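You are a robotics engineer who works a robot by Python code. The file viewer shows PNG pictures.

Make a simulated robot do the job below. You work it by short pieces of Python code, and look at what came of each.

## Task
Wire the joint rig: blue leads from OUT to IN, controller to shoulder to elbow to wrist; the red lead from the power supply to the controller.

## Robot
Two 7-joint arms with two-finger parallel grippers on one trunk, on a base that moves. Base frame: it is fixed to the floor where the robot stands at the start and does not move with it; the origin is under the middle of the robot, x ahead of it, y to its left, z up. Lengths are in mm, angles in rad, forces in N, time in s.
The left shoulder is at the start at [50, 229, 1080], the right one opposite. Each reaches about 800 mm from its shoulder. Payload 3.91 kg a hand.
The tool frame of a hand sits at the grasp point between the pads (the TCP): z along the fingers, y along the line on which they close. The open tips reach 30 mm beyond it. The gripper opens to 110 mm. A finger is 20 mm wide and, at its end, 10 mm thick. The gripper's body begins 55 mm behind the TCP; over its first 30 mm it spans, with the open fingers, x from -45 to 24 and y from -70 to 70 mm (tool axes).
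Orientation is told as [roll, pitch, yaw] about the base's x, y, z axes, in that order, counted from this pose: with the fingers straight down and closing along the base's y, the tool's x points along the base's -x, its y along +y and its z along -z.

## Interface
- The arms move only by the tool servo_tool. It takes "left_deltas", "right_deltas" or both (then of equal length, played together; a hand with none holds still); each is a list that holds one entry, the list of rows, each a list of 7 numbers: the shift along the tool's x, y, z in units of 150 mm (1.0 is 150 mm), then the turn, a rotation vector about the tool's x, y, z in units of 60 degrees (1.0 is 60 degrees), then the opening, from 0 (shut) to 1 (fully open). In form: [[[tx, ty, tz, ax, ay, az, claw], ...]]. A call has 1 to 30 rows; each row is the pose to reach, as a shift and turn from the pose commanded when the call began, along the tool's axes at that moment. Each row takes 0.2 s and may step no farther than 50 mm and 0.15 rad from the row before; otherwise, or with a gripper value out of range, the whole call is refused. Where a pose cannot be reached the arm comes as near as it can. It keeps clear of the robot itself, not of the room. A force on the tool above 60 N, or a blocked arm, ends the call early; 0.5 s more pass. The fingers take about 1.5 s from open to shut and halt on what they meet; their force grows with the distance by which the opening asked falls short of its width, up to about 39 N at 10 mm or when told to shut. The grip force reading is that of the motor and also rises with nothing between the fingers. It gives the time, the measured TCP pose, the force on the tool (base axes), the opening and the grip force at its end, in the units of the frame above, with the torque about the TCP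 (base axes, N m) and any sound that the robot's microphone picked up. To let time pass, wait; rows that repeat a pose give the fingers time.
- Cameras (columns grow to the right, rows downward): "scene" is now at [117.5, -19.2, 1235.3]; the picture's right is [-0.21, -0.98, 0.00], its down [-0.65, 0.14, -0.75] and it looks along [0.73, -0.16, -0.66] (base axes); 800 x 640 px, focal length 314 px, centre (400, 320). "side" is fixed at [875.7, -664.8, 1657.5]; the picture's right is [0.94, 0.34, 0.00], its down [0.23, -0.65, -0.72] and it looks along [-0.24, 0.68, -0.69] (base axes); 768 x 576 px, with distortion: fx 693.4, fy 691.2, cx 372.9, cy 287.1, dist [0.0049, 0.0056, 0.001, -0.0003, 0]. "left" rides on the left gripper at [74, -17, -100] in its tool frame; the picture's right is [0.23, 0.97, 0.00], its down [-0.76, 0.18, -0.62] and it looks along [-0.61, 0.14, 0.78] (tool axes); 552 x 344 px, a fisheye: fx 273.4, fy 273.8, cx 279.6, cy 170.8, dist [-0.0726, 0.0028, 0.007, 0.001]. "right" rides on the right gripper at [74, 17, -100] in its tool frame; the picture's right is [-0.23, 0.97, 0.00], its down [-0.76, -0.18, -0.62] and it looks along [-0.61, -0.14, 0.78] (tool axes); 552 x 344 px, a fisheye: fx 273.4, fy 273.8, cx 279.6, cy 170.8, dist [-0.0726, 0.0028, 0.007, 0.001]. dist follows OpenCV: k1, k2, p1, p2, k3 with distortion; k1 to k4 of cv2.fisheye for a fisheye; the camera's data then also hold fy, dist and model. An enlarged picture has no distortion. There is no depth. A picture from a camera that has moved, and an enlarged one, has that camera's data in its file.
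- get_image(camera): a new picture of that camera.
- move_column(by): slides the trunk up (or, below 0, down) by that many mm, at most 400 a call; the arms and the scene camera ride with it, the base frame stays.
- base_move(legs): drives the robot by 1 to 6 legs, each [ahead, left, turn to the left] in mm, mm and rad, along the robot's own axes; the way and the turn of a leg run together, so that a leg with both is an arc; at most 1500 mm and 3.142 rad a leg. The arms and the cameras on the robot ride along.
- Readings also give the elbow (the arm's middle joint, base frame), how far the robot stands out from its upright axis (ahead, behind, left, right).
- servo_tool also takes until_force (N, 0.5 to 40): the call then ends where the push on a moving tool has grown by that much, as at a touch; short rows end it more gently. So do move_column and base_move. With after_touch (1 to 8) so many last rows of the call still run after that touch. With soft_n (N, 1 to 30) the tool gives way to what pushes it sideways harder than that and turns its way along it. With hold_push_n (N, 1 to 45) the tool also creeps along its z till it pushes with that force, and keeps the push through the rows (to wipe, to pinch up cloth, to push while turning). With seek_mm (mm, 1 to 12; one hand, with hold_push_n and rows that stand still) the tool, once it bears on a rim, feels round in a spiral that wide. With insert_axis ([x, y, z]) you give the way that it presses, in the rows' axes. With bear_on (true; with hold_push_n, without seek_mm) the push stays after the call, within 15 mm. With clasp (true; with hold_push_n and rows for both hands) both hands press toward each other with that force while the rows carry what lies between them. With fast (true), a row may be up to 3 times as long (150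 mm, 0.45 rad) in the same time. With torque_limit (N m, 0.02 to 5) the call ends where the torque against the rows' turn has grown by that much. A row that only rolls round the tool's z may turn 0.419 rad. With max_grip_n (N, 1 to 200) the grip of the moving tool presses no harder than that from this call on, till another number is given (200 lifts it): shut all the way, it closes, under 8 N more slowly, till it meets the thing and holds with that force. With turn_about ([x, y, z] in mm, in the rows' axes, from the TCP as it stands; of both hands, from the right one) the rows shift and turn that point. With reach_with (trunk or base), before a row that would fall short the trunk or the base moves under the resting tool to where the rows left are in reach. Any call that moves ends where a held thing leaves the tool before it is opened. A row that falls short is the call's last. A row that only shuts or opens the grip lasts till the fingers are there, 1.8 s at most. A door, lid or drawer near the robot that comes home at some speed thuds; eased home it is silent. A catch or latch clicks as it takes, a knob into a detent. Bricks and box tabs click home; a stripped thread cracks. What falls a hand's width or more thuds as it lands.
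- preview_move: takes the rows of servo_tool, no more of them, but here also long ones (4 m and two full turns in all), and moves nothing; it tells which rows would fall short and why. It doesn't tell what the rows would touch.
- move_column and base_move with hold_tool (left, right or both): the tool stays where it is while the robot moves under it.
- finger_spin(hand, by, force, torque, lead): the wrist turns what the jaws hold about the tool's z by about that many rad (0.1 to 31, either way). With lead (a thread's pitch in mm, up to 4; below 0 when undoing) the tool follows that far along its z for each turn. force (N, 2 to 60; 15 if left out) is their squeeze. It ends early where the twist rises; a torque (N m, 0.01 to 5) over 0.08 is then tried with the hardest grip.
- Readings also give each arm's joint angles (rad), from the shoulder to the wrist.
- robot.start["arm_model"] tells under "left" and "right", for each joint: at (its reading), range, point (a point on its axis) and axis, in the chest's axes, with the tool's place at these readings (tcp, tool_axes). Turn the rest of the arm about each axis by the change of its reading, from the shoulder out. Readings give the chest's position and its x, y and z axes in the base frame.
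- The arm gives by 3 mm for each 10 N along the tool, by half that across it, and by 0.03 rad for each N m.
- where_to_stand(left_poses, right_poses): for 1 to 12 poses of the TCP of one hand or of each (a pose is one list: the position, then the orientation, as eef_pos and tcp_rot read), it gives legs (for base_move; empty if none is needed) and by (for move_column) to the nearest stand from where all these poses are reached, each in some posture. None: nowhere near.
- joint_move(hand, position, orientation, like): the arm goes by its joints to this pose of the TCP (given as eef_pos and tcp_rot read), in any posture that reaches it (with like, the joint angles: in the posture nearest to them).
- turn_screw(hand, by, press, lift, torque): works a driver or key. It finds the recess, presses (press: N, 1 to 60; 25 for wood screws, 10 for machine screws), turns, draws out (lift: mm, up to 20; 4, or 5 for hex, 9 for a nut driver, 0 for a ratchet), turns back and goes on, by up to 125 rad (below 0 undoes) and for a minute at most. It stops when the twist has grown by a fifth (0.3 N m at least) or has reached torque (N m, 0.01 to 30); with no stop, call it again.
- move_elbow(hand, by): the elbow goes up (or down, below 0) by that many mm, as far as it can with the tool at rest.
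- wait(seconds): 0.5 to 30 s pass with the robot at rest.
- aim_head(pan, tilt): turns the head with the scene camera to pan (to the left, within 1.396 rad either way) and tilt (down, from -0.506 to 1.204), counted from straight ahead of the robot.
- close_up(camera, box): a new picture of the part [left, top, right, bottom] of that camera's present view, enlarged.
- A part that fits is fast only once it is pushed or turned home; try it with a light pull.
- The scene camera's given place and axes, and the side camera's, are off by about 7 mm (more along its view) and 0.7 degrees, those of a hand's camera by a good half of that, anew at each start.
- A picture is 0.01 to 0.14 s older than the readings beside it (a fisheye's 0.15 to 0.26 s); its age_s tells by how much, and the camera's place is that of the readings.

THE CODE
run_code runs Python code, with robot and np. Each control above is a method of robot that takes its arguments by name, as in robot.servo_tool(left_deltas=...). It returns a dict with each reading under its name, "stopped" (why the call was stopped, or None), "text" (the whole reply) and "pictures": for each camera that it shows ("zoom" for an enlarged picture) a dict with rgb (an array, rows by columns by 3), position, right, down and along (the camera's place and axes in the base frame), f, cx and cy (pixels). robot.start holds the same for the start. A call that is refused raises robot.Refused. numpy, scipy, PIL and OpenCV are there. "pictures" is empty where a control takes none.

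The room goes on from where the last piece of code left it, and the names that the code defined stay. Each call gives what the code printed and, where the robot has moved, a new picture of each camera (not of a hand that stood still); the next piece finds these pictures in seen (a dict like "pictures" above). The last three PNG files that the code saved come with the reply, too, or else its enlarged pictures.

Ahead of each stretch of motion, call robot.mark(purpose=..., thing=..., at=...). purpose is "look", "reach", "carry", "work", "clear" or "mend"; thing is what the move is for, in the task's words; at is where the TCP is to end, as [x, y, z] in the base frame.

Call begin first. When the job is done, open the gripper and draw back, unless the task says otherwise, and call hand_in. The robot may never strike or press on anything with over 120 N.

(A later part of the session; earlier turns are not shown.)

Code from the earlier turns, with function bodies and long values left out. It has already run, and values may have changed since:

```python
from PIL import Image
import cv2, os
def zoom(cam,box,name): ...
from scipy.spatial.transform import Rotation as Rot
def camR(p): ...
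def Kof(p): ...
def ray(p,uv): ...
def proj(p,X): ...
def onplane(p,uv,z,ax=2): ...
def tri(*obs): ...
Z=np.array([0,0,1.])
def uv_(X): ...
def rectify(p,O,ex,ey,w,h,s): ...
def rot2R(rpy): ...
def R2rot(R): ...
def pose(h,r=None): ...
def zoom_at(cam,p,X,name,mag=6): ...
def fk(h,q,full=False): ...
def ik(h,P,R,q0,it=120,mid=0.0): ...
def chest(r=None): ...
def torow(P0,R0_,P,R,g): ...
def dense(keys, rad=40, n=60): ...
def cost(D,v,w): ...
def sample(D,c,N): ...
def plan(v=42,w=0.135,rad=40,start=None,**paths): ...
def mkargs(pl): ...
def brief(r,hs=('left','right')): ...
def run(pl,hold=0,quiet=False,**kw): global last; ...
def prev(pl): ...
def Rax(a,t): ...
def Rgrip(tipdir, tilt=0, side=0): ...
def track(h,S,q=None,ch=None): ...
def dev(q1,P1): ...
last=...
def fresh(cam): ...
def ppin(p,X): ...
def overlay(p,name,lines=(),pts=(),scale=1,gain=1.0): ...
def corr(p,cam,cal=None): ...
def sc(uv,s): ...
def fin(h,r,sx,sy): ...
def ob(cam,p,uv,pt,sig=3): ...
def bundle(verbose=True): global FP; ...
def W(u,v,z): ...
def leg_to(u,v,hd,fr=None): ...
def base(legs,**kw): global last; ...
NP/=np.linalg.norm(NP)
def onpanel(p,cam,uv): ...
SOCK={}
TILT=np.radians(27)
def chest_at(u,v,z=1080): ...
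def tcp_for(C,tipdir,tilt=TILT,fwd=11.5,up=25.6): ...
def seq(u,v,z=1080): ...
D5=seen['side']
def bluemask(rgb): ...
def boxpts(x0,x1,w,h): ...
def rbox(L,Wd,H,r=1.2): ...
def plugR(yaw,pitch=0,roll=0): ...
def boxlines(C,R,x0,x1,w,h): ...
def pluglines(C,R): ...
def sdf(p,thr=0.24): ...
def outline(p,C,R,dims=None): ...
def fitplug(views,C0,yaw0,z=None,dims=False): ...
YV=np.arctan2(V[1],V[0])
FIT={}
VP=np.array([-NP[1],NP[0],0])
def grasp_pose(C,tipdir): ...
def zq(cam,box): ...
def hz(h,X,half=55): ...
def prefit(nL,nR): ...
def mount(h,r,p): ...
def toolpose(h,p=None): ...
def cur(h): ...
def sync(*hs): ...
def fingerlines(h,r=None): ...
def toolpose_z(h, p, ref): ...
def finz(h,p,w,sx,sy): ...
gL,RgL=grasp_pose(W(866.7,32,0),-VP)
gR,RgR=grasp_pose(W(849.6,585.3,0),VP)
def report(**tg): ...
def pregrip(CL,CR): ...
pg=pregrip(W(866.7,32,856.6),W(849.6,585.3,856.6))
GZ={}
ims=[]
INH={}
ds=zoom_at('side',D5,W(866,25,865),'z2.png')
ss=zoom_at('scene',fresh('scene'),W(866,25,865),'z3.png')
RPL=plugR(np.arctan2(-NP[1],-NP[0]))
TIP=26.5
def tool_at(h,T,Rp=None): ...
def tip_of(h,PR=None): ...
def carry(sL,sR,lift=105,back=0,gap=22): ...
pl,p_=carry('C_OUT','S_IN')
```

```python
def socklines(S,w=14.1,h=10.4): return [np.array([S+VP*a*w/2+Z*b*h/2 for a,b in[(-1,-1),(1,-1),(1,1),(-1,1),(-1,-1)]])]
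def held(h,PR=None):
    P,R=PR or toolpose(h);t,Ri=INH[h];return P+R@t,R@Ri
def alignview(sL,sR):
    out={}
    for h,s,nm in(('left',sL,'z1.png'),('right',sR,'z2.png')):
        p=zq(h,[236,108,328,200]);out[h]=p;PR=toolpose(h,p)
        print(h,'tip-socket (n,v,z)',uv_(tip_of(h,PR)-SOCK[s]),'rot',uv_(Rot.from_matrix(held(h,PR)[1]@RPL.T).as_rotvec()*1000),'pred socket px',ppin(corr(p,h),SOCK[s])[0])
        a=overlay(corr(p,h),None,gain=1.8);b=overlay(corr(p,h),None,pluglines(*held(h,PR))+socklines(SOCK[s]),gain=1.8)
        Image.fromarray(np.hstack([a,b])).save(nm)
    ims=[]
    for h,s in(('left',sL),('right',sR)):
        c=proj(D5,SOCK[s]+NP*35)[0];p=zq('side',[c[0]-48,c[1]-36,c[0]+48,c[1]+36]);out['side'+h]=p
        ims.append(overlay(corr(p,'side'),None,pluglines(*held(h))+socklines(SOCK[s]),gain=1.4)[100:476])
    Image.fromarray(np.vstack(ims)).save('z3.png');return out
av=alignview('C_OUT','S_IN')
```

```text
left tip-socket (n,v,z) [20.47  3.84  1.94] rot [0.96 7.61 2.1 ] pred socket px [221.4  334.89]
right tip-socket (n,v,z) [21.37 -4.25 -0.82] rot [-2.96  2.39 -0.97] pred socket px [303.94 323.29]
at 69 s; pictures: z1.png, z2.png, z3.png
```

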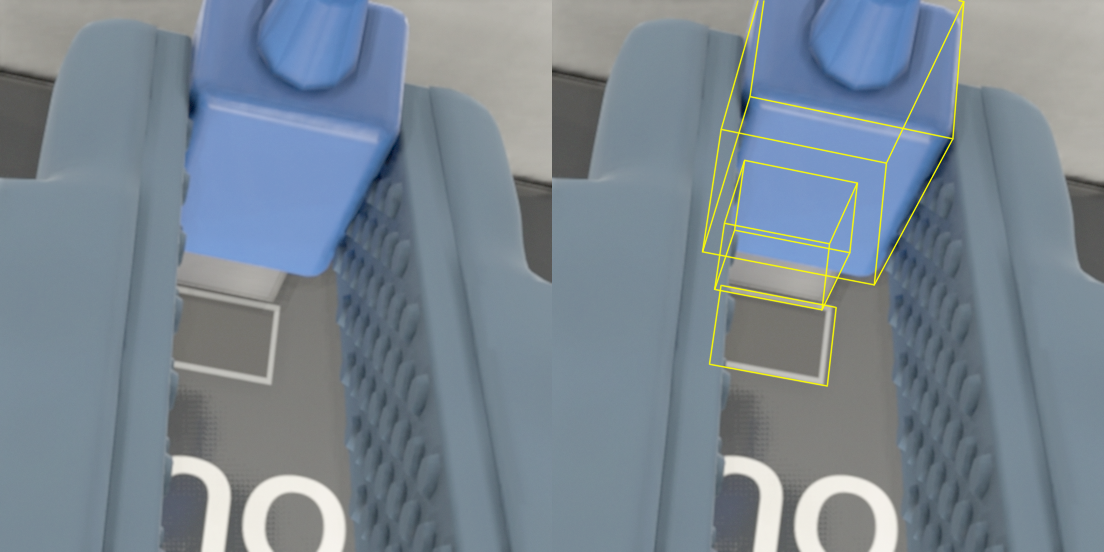

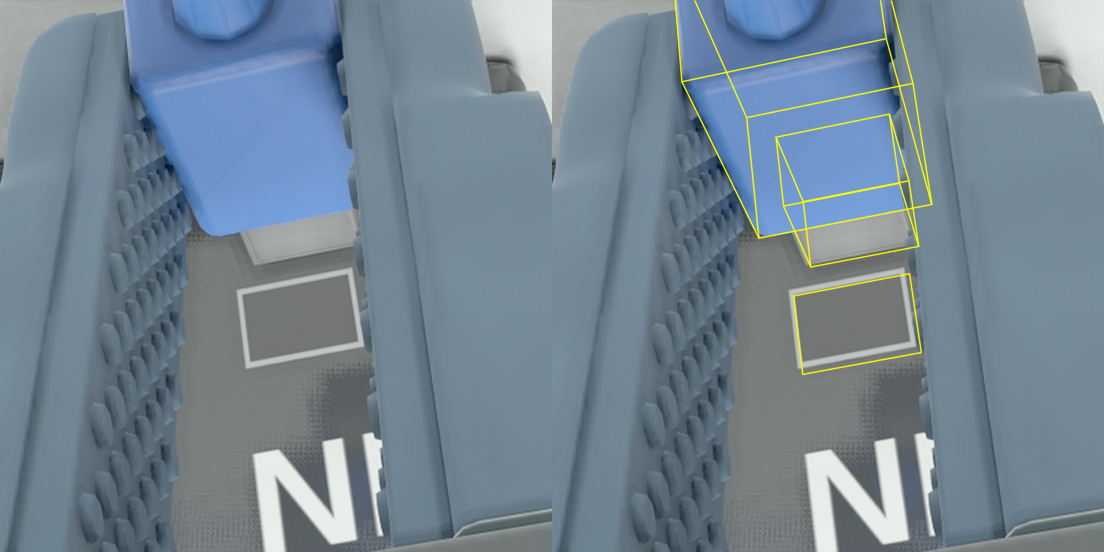

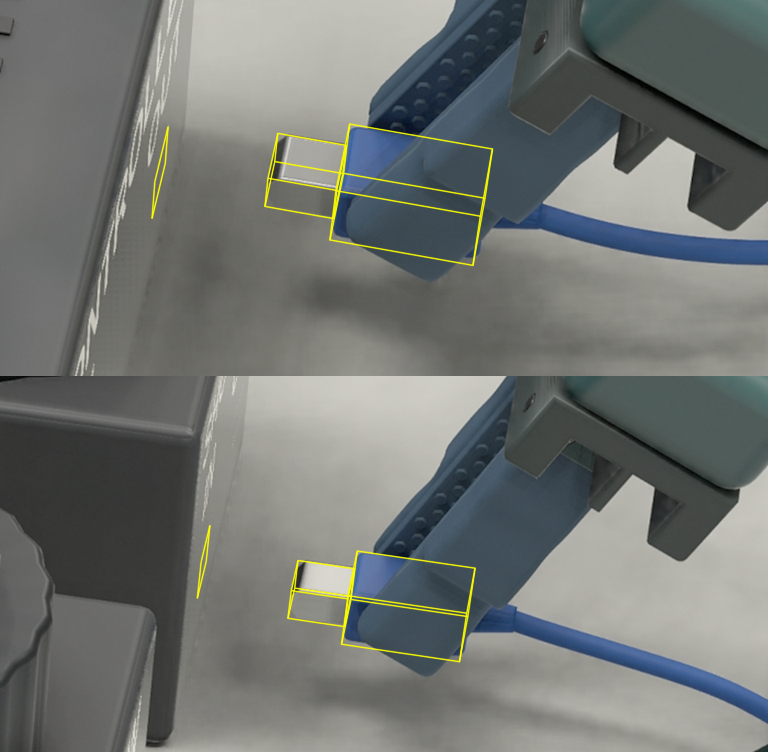

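```python
AIM={'left':SOCK['C_OUT']+VP*0.6,'right':SOCK['S_IN']+VP*0.4-Z*0.4}
def near(gap=3,hs=('left','right')):
    sync(*hs)
    k={h:[tool_at(h,AIM[h]+NP*(gap+7)),tool_at(h,AIM[h]+NP*gap)] for h in hs}
    r=run(plan(v=6,rad=6,**k),until_force=6)
    for h in hs: print(h,'tip-aim',uv_(tip_of(h)-AIM[h]),'by reading',uv_(tip_of(h,pose(h))-AIM[h]),'rot',uv_(Rot.from_matrix(held(h)[1]@RPL.T).as_rotvec()*1000))
robot.mark(purpose='carry',thing='blue lead, controller OUT to shoulder IN',at=list(map(float,tool_at('left',AIM['left']-NP*13)[0])))
near()
av=alignview('C_OUT','S_IN')
```

```text
t 70.8 stopped: None | chest [1361.9, 300.6, 1080.1]
  left [748.5, 17.6, 909.2] [-0.001, -0.471, -3.016] F [0.7, 0.6, -0.7] T [-0.01, 0.02, -0.01] w 16.7 gf 39.3 q [1.773, 0.576, -1.918, 1.323, -1.691, 1.044, -2.316] elb [1093.7, -115.3, 1128.2]
  right [707.5, 341.1, 905.0] [-0.006, -0.473, -3.013] F [0.7, 1.0, 0.3] T [0.04, -0.01, 0.0] w 16.9 gf 39.1 q [1.772, 0.36, -1.934, 1.244, -1.688, 1.061, -2.183] elb [981.7, 579.4, 1133.3]
  > left joints allow a turn about the tool's z of: [0.698, -5.411]
  > right joints allow a turn about the tool's z of: [5.236, -0.698]
left tip-aim [ 2.96 -0.46  1.69] by reading [3.79 1.66 1.55] rot [-0.96 -0.31  1.98]
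right tip-aim [ 3.22 -0.42  0.44] by reading [ 3.56  0.51 -0.12] rot [ 3.94  0.71 -1.41]
left tip-socket (n,v,z) [2.96 0.14 1.69] rot [-0.96 -0.31  1.98] pred socket px [218.32 264.76]
right tip-socket (n,v,z) [ 3.22 -0.02  0.04] rot [ 3.94  0.71 -1.41] pred socket px [312.47 237.34]
at 71 s; pictures: scene, right, left, side, z1.png, z2.png, z3.png
```

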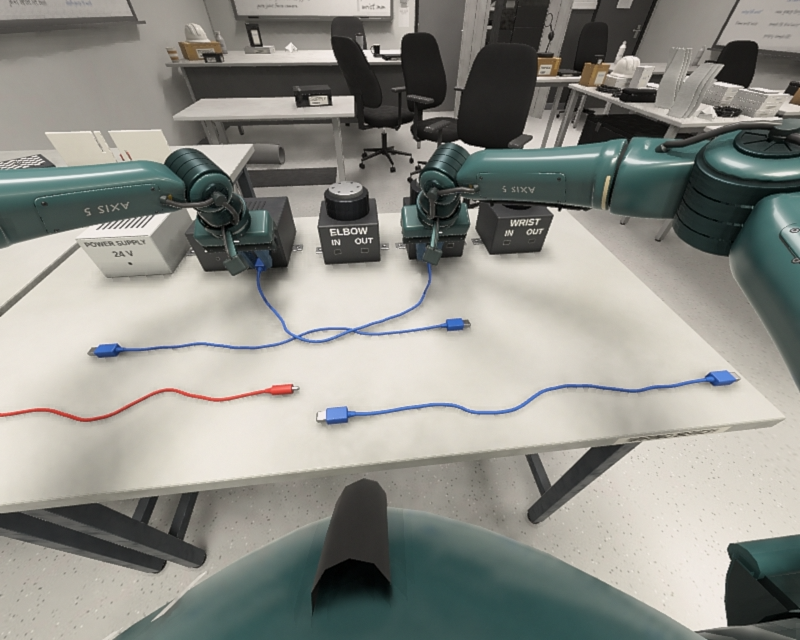

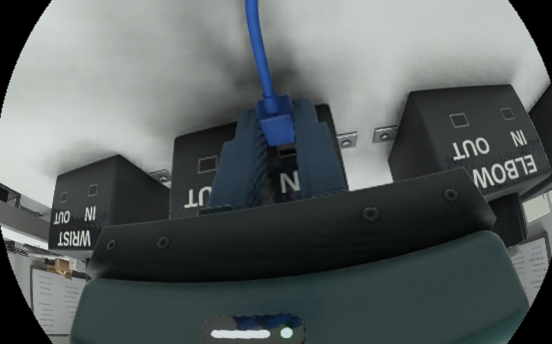

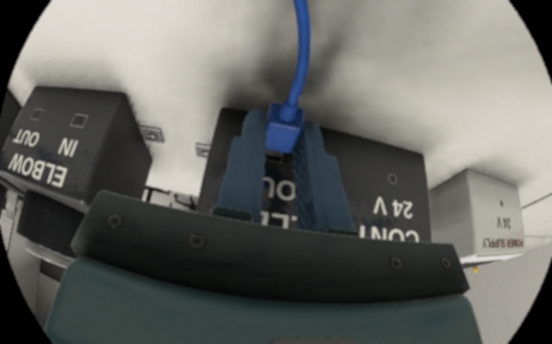

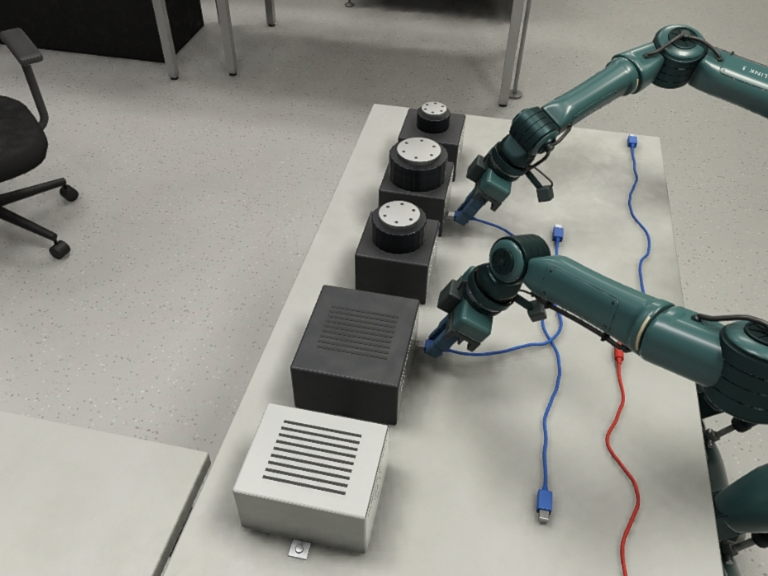

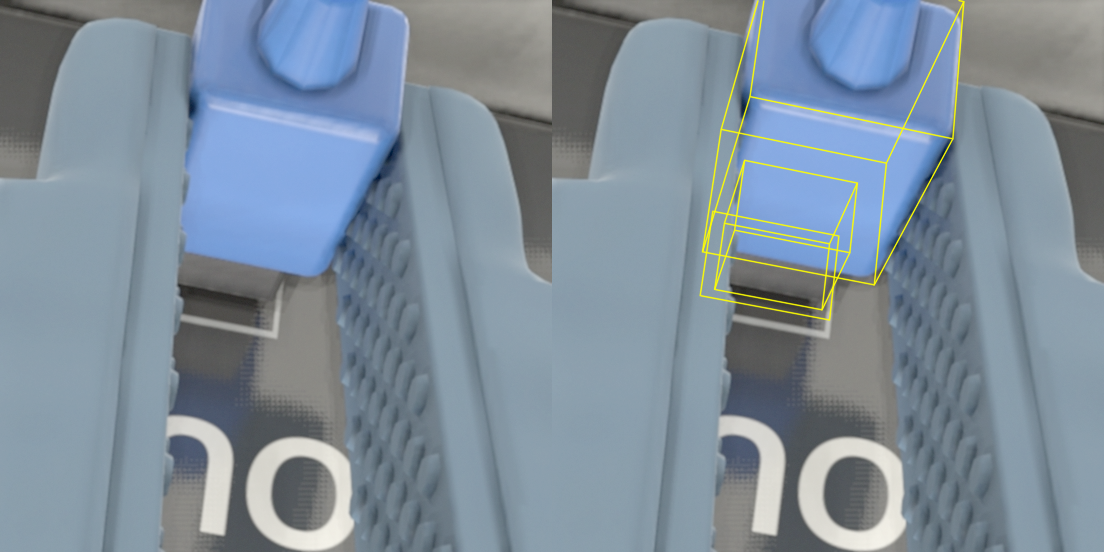

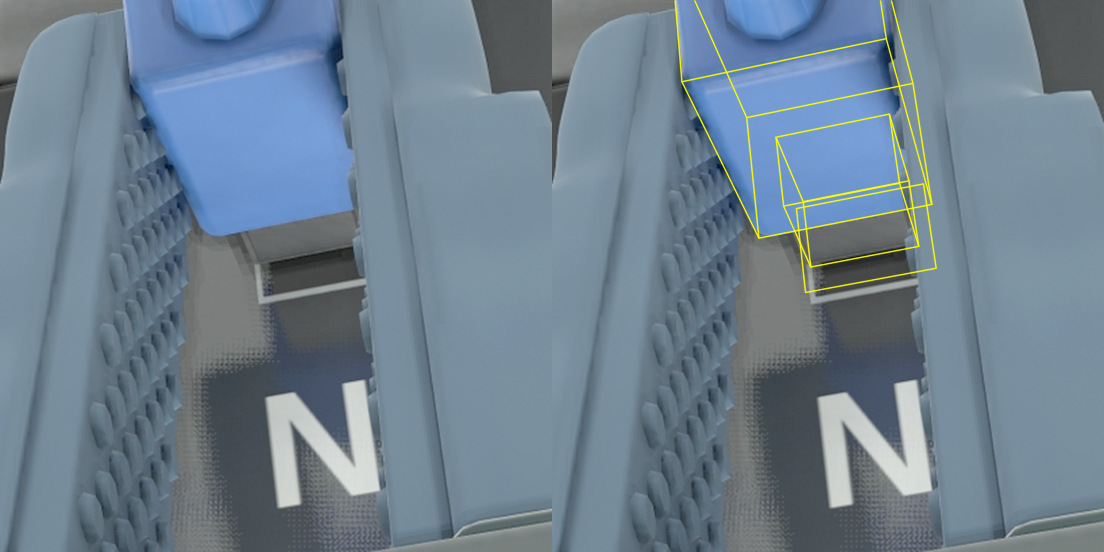

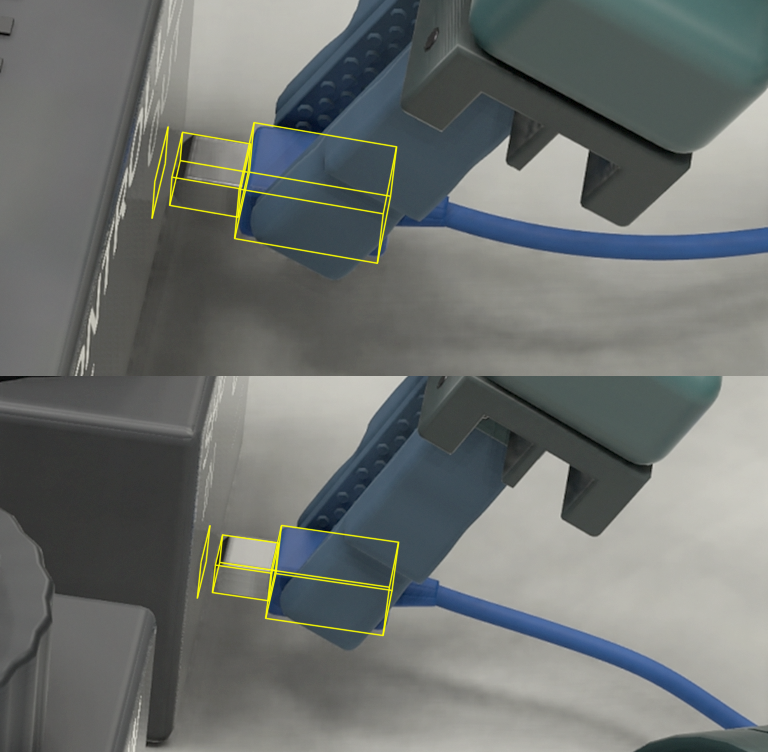

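```python
av=alignview('C_OUT','S_IN');os.remove('z3.png')
```

```text
left tip-socket (n,v,z) [2.96 0.14 1.69] rot [-0.96 -0.31  1.98] pred socket px [218.32 264.76]
right tip-socket (n,v,z) [ 3.22 -0.02  0.04] rot [ 3.94  0.71 -1.41] pred socket px [312.47 237.34]
at 71 s; pictures: z1.png, z2.png
```

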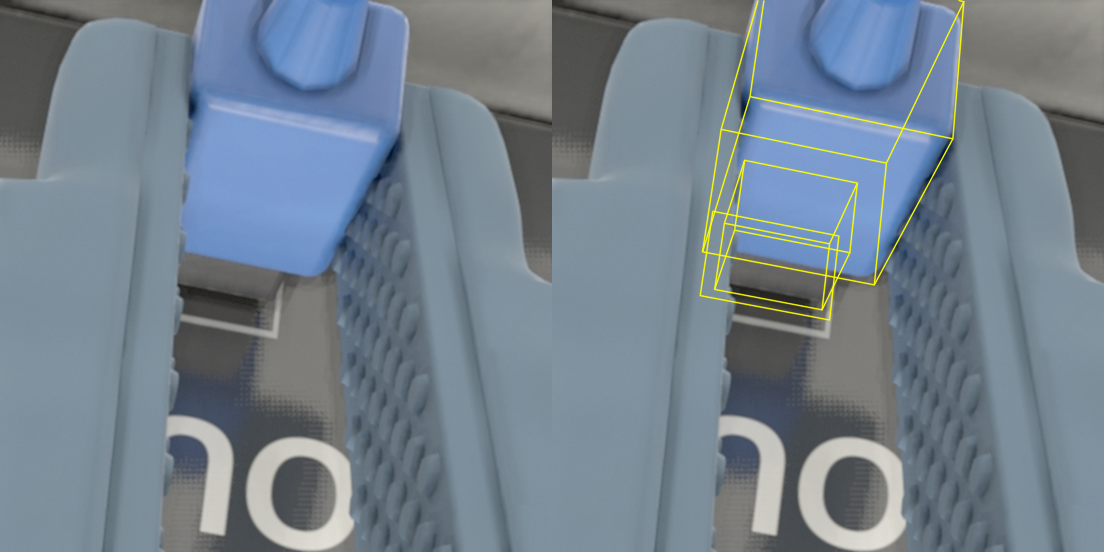

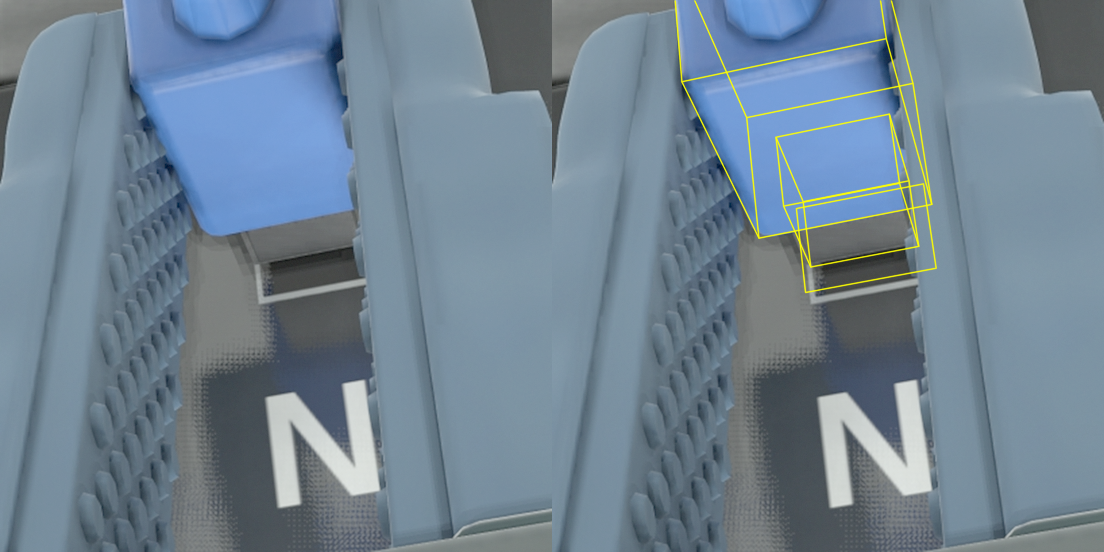

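```python
def push(h,s,dv=0,dz=0,depth=21,F=18,step=1.5):
    sync(h);P,R=cur(h);P1=P+VP*dv+Z*dz
    S=[(P1-NP*d,R,0.0) for d in np.arange(step/2,depth+1e-6,step)]
    r=run({h:S},until_force=F)
    print('moved',uv_(pose(h)[0]-P),'tip-socket',uv_(tip_of(h)-SOCK[s]),'F(n,v,z)',uv_(np.array(r[h+'_wrist_force'])));return r
robot.mark(purpose='work',thing='blue plug into controller OUT',at=list(map(float,tool_at('left',AIM['left']-NP*13)[0])))
r=push('left','C_OUT',dv=-0.2,dz=0)
```

```text
t 74.0 stopped: None | chest [1362.0, 300.8, 1079.8]
  left [731.0, 15.6, 910.2] [0.002, -0.462, -3.017] F [9.3, -1.1, 2.8] T [-0.02, -0.16, 0.03] w 16.7 gf 38.5 q [1.749, 0.524, -1.899, 1.206, -1.653, 1.052, -2.391] elb [1083.1, -104.3, 1121.9]
  > left joints allow a turn about the tool's z of: [0.524, -5.411]
  > heard: snap
moved [-16.79   2.06   0.86] tip-socket [-12.01   0.58   0.68] F(n,v,z) [ 9.1 -2.2  2.8]
at 74 s; pictures: scene, left, side
```

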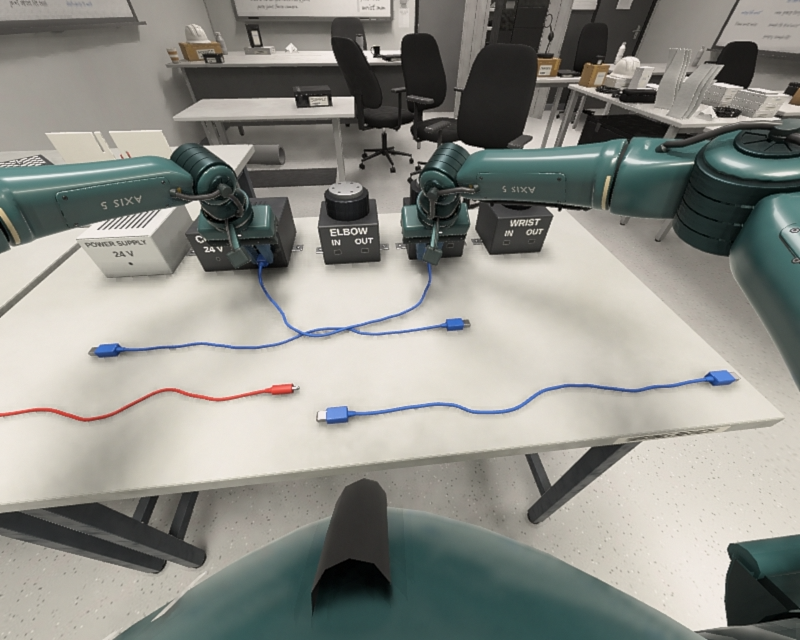

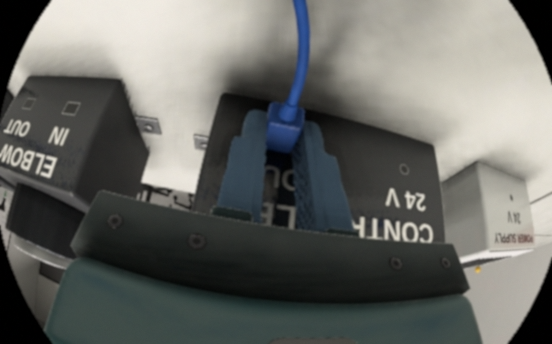

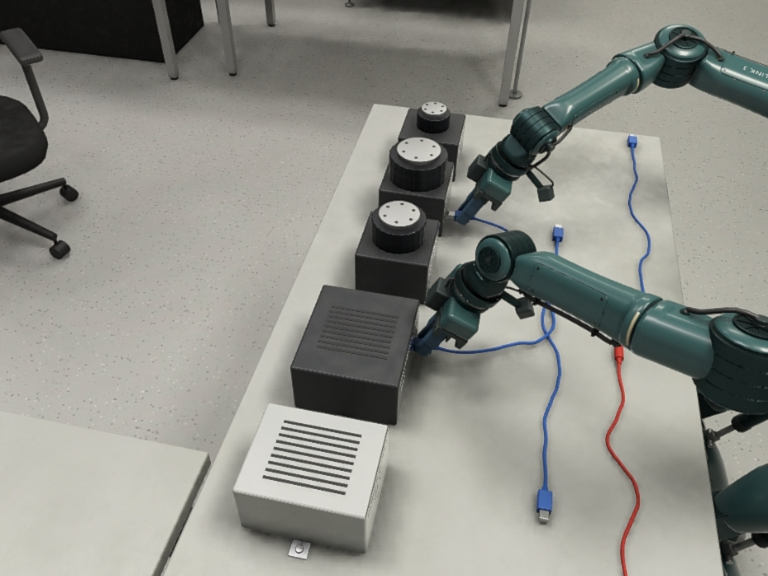

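```python
robot.mark(purpose='work',thing='blue plug into shoulder IN',at=list(map(float,tool_at('right',AIM['right']-NP*13)[0])))
r=push('right','S_IN',dv=-0.5,dz=0.8)
av=alignview('C_OUT','S_IN')
```

```text
t 77.0 stopped: None | chest [1362.5, 301.0, 1079.8]
  right [691.6, 337.4, 907.1] [-0.009, -0.46, -3.015] F [8.8, 2.7, -0.8] T [0.07, -0.23, -0.06] w 16.8 gf 38.9 q [1.745, 0.311, -1.916, 1.121, -1.649, 1.073, -2.267] elb [977.7, 563.5, 1128.3]
  > right joints allow a turn about the tool's z of: [5.236, -0.698]
  > heard: snap
moved [-15.32  -0.85  -0.38] tip-socket [-11.32  -0.72   1.65] F(n,v,z) [ 9.06  1.63 -0.8 ]
left tip-socket (n,v,z) [-12.01   0.58   0.68] rot [-4.25 -9.55  4.49] pred socket px [250.29 205.21]
right tip-socket (n,v,z) [-11.32  -0.72   1.65] rot [ 8.14 -9.08 -3.7 ] pred socket px [278.96 154.53]
at 77 s; pictures: scene, right, side, z1.png, z2.png, z3.png
```

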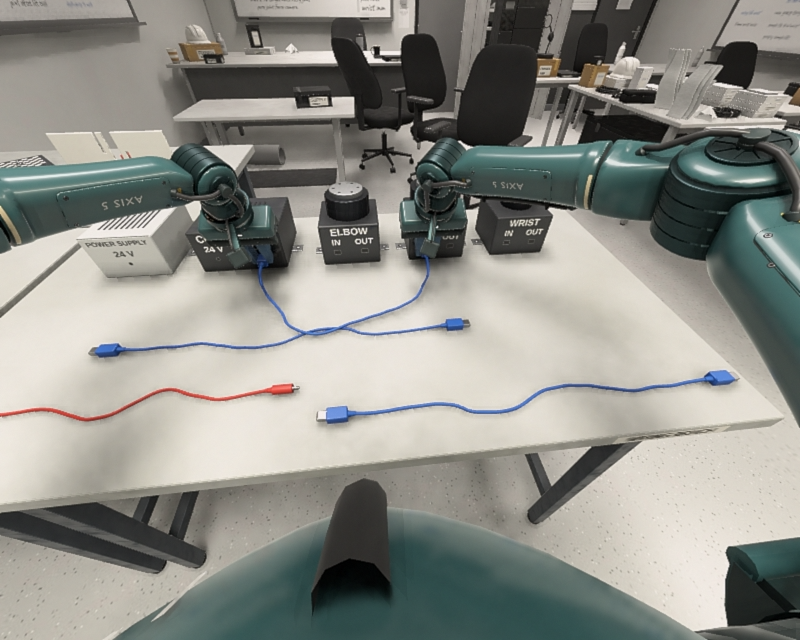

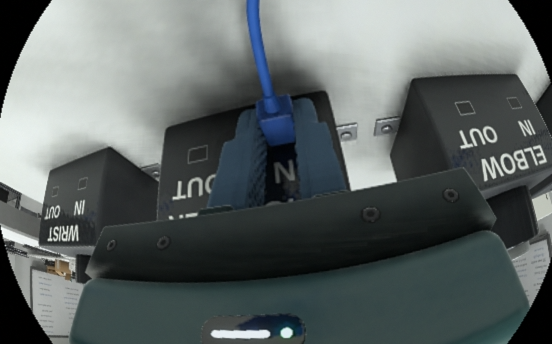

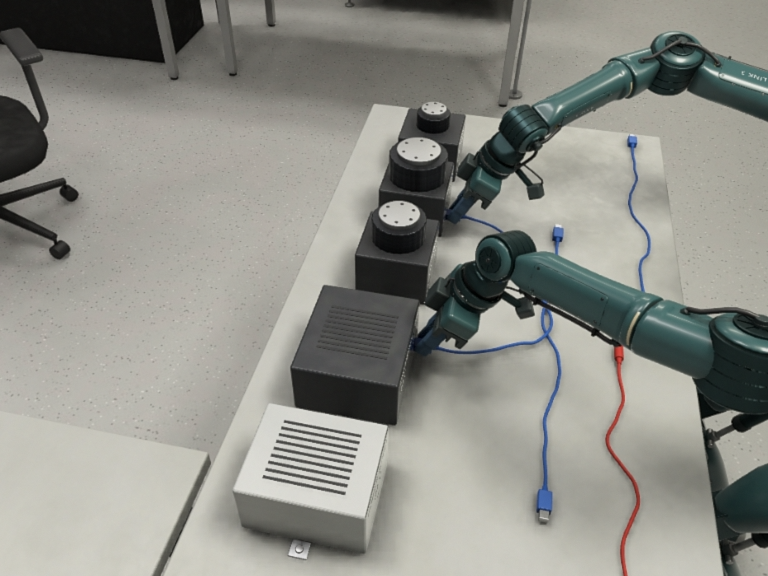

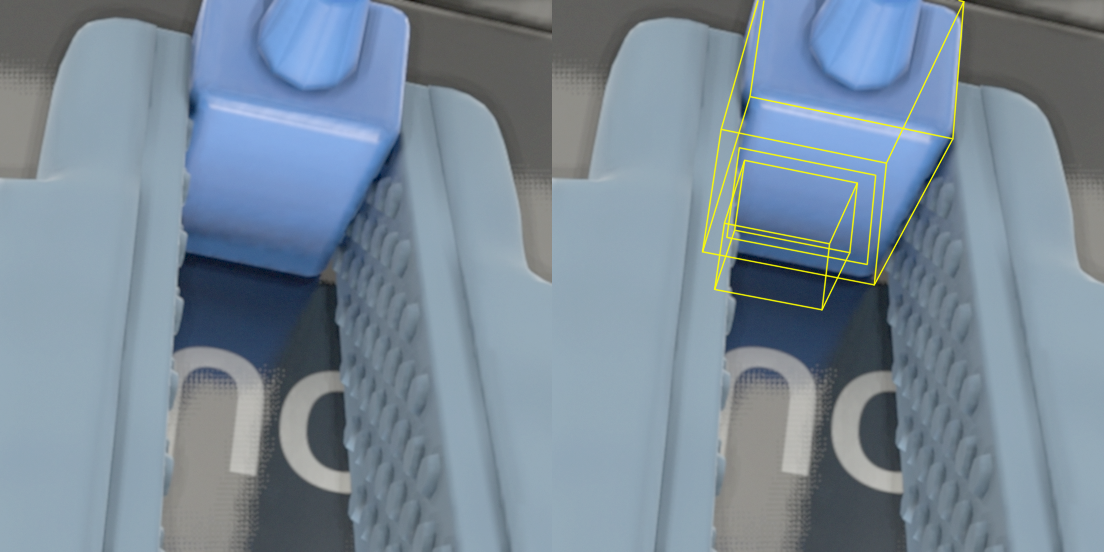

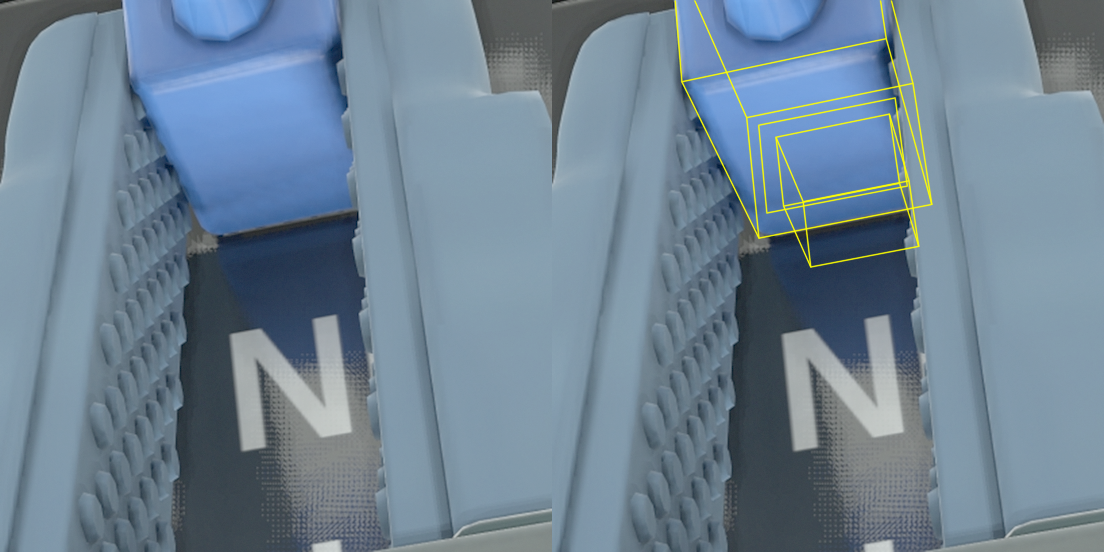

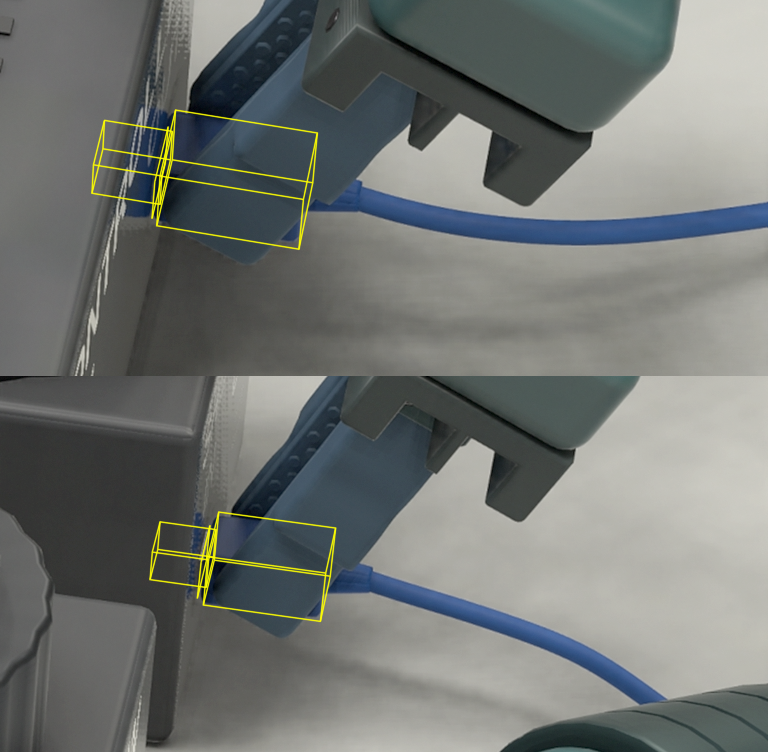

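```python
def gapview(names,fn='z1.png'):
    ims=[]
    for s in names:
        c=proj(D5,SOCK[s]+NP*12)[0];p=zq('side',[c[0]-48,c[1]-36,c[0]+48,c[1]+36]);im=overlay(p,None,gain=1.7)[188:388,284:484];ims.append(cv2.resize(im,None,fx=2.5,fy=2.5,interpolation=cv2.INTER_CUBIC))
    Image.fromarray(np.hstack(ims)).save(fn)
gapview(['C_OUT','S_IN'])
```

```text
at 77 s; pictures: z1.png
```

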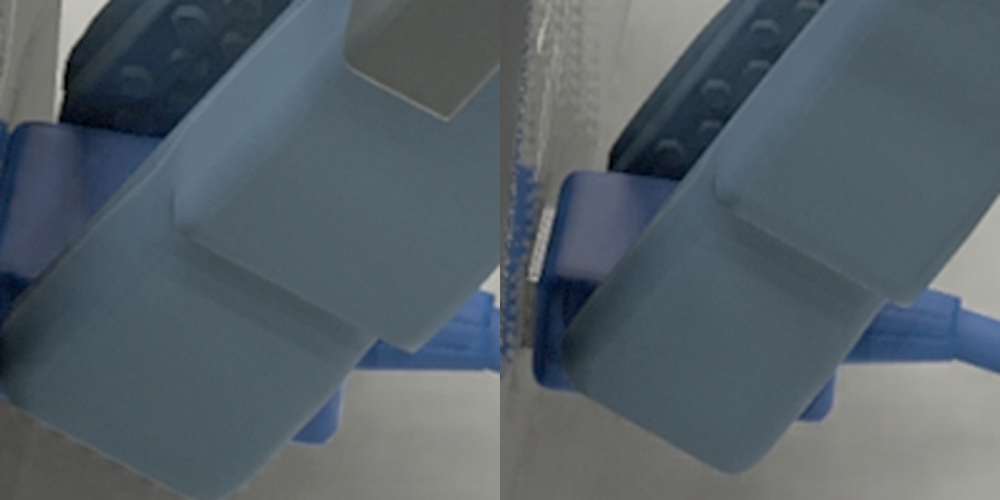

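```python
def gapview(names,fn='z1.png'):
    ims=[]
    for s in names:
        c=proj(D5,SOCK[s]+NP*12)[0];p=zq('side',[c[0]-48,c[1]-36,c[0]+48,c[1]+36]);u=ppin(corr(p,'side'),SOCK[s]+NP*6)[0].astype(int)
        im=overlay(p,None,gain=1.7)[u[1]-90:u[1]+90,u[0]-90:u[0]+90];ims.append(cv2.resize(im,None,fx=2.5,fy=2.5,interpolation=cv2.INTER_CUBIC))
    Image.fromarray(np.hstack(ims)).save(fn)
def press(h,s,depth=5,F=12):
    P,R=cur(h);P0=pose(h)[0]
    r=run({h:[(P-NP*d,R,0.0) for d in np.arange(1,depth+.01,1)]},until_force=F)
    print('moved',uv_(pose(h)[0]-P0),'tip-socket',uv_(tip_of(h)-SOCK[s]),'F(n,v,z)',uv_(np.array(r[h+'_wrist_force'])));return r
r=press('right','S_IN')
gapview(['C_OUT','S_IN'])
```

```text
t 78.8 stopped: stopped in row 5 (right hand): the force on the tool changed by as much as was asked; the commanded pose now lies on the row's line, as far along as the tool got | chest [1361.9, 300.9, 1079.9]
  right [691.7, 338.7, 907.9] [-0.004, -0.459, -3.015] F [4.4, 1.5, 0.5] T [0.1, -0.04, 0.0] w 16.8 gf 39.2 q [1.744, 0.311, -1.911, 1.117, -1.648, 1.073, -2.272] elb [977.0, 563.7, 1127.1]
  > right joints allow a turn about the tool's z of: [5.236, -0.698]
  > stopped in row 5 (right hand): the force on the tool changed by as much as was asked; the commanded pose now lies on the row's line, as far along as the tool got
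moved [0.25 1.28 0.8 ] tip-socket [-13.28   0.82   0.23] F(n,v,z) [4.55 0.97 0.5 ]
at 79 s; pictures: scene, side, z1.png
```

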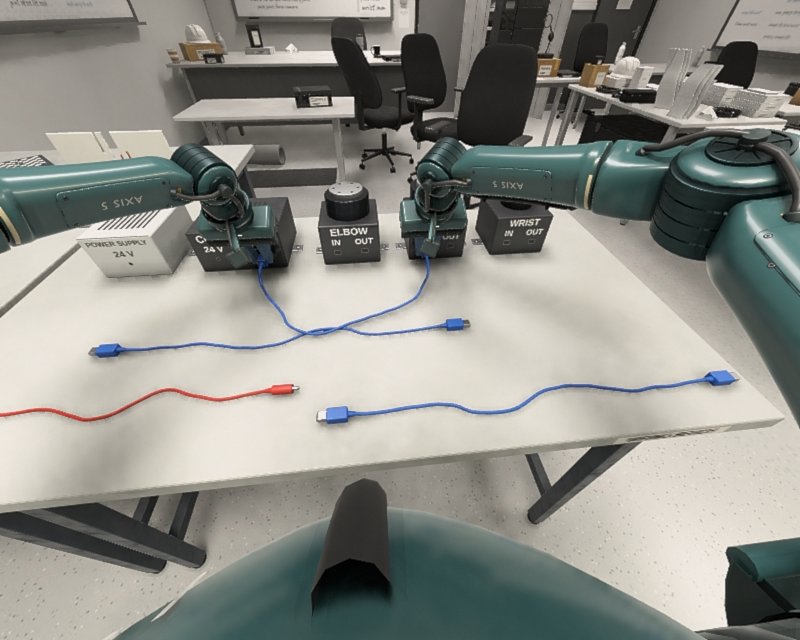

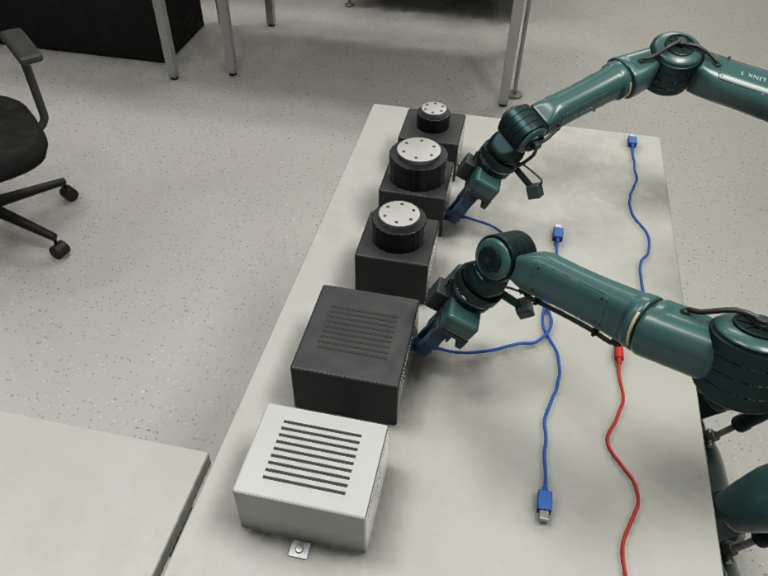

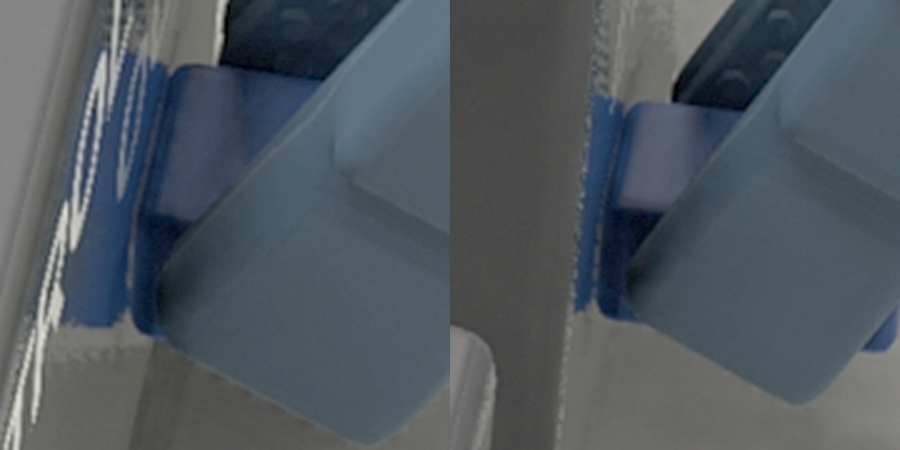

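```python
def pull(hs=('left','right'),F=3.0,k=2.8):
    pl={}
    for h in hs:
        f=np.array(last[h+'_wrist_force'])@NP;P,R=cur(h);d=(max(f,0)+F)/k
        pl[h]=[(P+NP*d*t,R,0.0) for t in(0.4,0.75,1,1,1)]
    r=run(pl)
    for h in hs: print(h,'F(n,v,z)',uv_(np.array(r[h+'_wrist_force'])))
    return r
robot.mark(purpose='work',thing='light pull on the blue plugs',at=list(map(float,pose('left')[0])))
r=pull();print(r['text'])
gapview(['C_OUT','S_IN'])
```

```text
t 79.8 stopped: None | chest [1361.6, 300.1, 1079.8]
  left [731.3, 15.6, 909.8] [0.005, -0.473, -3.015] F [-1.9, -1.2, 3.2] T [-0.05, 0.17, -0.01] w 16.7 gf 38.9 q [1.752, 0.532, -1.902, 1.225, -1.669, 1.044, -2.374] elb [1085.0, -105.4, 1125.0]
  right [691.9, 338.7, 907.7] [-0.005, -0.467, -3.016] F [-0.1, -0.4, -0.2] T [-0.01, -0.07, -0.01] w 16.8 gf 38.8 q [1.747, 0.318, -1.915, 1.134, -1.66, 1.066, -2.257] elb [981.5, 564.1, 1122.9]
  > left joints allow a turn about the tool's z of: [0.524, -5.411]
  > right joints allow a turn about the tool's z of: [5.236, -0.698]
left F(n,v,z) [-2.03 -0.97  3.2 ]
right F(n,v,z) [-0.15 -0.39 -0.2 ]
time: 79.8
left_eef_pos: [731.3, 15.6, 909.8]
left_tcp_rot: [0.005, -0.473, -3.015]
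left_wrist_force: [-1.9, -1.2, 3.2]
left_mean force: [-1.67, -0.31, 3.04]
left_ft_torque: [-0.05, 0.17, -0.01]
left_grip_width: 16.7
left_grip_force: 38.9
left_joint angles: [1.752, 0.532, -1.902, 1.225, -1.669, 1.044, -2.374]
left_elbow: [1085.0, -105.4, 1125.0]
right_eef_pos: [691.9, 338.7, 907.7]
right_tcp_rot: [-0.005, -0.467, -3.016]
right_wrist_force: [-0.1, -0.4, -0.2]
right_mean force: [-0.06, -0.56, -0.35]
right_ft_torque: [-0.01, -0.07, -0.01]
right_grip_width: 16.8
right_grip_force: 38.8
right_joint angles: [1.747, 0.318, -1.915, 1.134, -1.66, 1.066, -2.257]
right_elbow: [981.5, 564.1, 1122.9]
left joints allow a turn about the tool's z of: [0.524, -5.411]
right joints allow a turn about the tool's z of: [5.236, -0.698]
trunk travel left (down, up): [-300.0, 203.0]
robot x, y, heading: [1363.5, 305.6, -3.027]
stands out: [682.0, 295.0, 441.0, 380.0]
chest position: [1361.6, 300.1, 1079.8]
chest axes: [[-0.9928, -0.1202, 0.0001], [0.1202, -0.9928, 0.0001], [0.0001, 0.0001, 1.0]]
head pan, tilt: [-0.098, 0.782]
at 80 s; pictures: scene, side, z1.png
```

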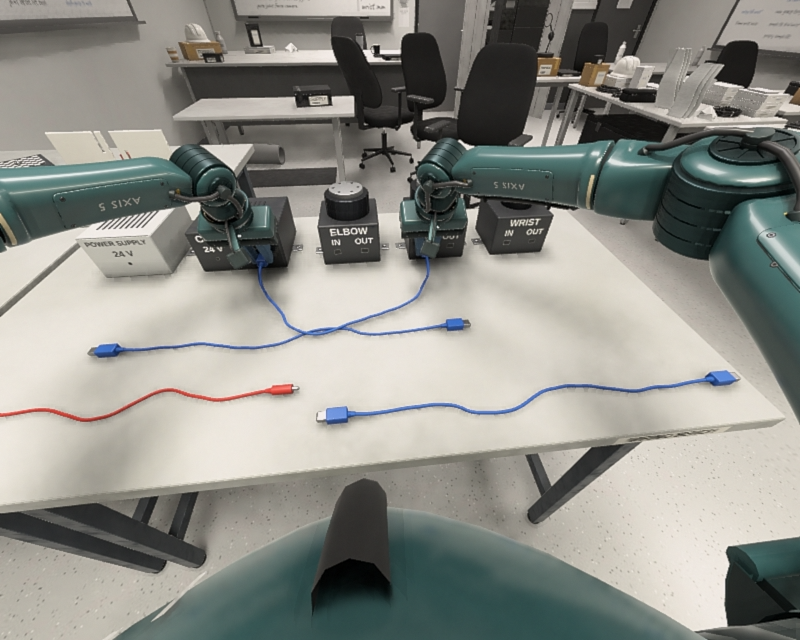

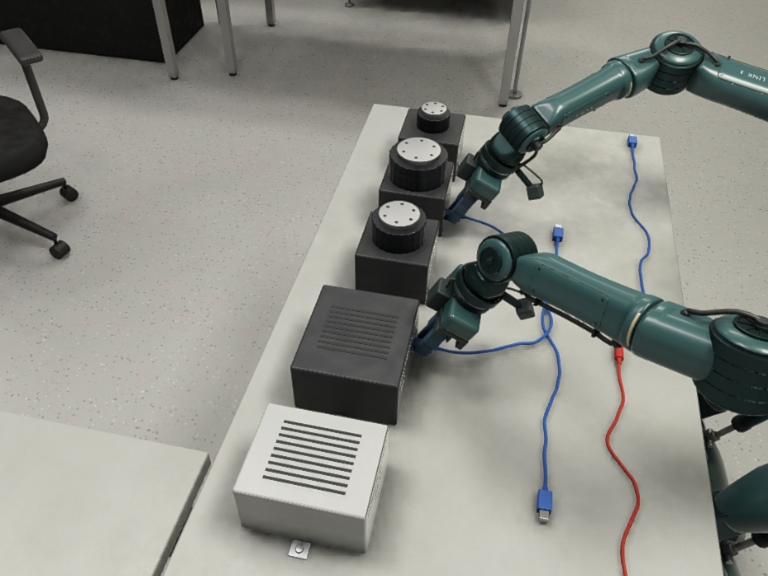

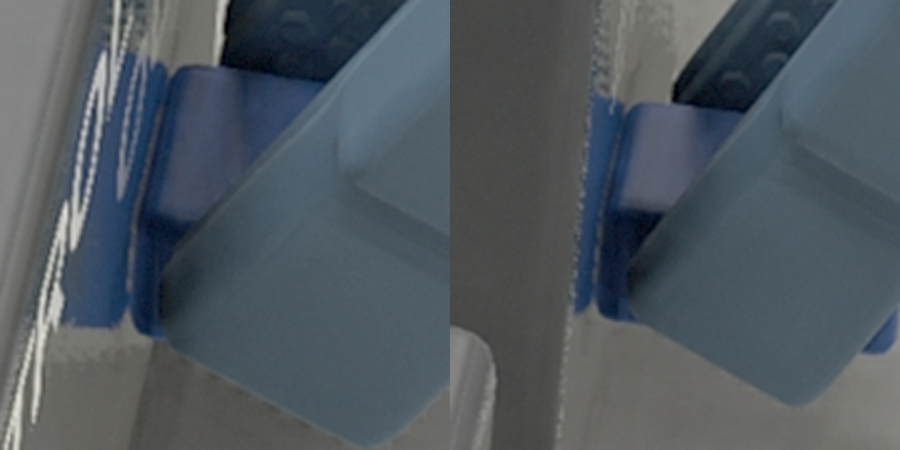

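```python
pl={}
for h,d in(('left',1.0),('right',1.9)):
    P,R=cur(h);pl[h]=[(P+NP*d*t,R,0.0) for t in(0.6,1,1,1)]
r=run(pl);print(r['left_mean force'],r['right_mean force'])
gapview(['C_OUT','S_IN'])
S7=fresh('scene');D7=fresh('side')
for n in('b1L','b1R'):
    a=zoom_at('scene',S7,FIT[n][0],'z2.png');b=zoom_at('side',D7,FIT[n][0],'z3.png')
    C,yaw,dm,e=fitplug([('scene',a),('side',b)],*FIT[n],z=856.6);print(n,uv_(C),(yaw-YV+np.pi/2)%np.pi-np.pi/2,e);FIT[n]=(C,yaw)
a=zq('scene',[250,250,490,400]);Image.fromarray(a['rgb']).save('z2.png');os.remove('z3.png')
print([uv_(onplane(corr(S7,'scene'),q,852)) for q in[(325,333),(300,334),(350,328),(325,328)]])
```

```text
t 80.7 stopped: None | chest [1359.9, 301.1, 1079.4]
  left [731.3, 15.6, 909.7] [0.005, -0.475, -3.015] F [-3.6, -0.2, 3.8] T [-0.04, 0.22, -0.01] w 16.7 gf 38.9 q [1.754, 0.536, -1.904, 1.23, -1.672, 1.042, -2.37] elb [1084.8, -107.2, 1124.8]
  right [692.0, 338.8, 907.6] [-0.004, -0.472, -3.017] F [-5.3, -1.6, -2.2] T [-0.03, 0.07, 0.03] w 16.8 gf 38.9 q [1.749, 0.321, -1.916, 1.143, -1.665, 1.063, -2.25] elb [978.4, 567.4, 1126.1]
  > left joints allow a turn about the tool's z of: [0.524, -5.411]
  > right joints allow a turn about the tool's z of: [5.236, -0.698]
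[-3.34, -0.12, 3.88] [-5.06, -1.06, -2.58]
b1L [ 911.27 -276.1   856.59] -0.001790463416868171 1.1406553222785192
b1R [908.16 276.12 856.6 ] 0.00642495061792725 0.6741316008563518
[array([902.15,  57.75, 852.  ]), array([900.41,  16.48, 852.  ]), array([894.56,  99.17, 852.  ]), array([890.45,  56.94, 852.  ])]
at 81 s; pictures: scene, side, z1.png, z2.png
```

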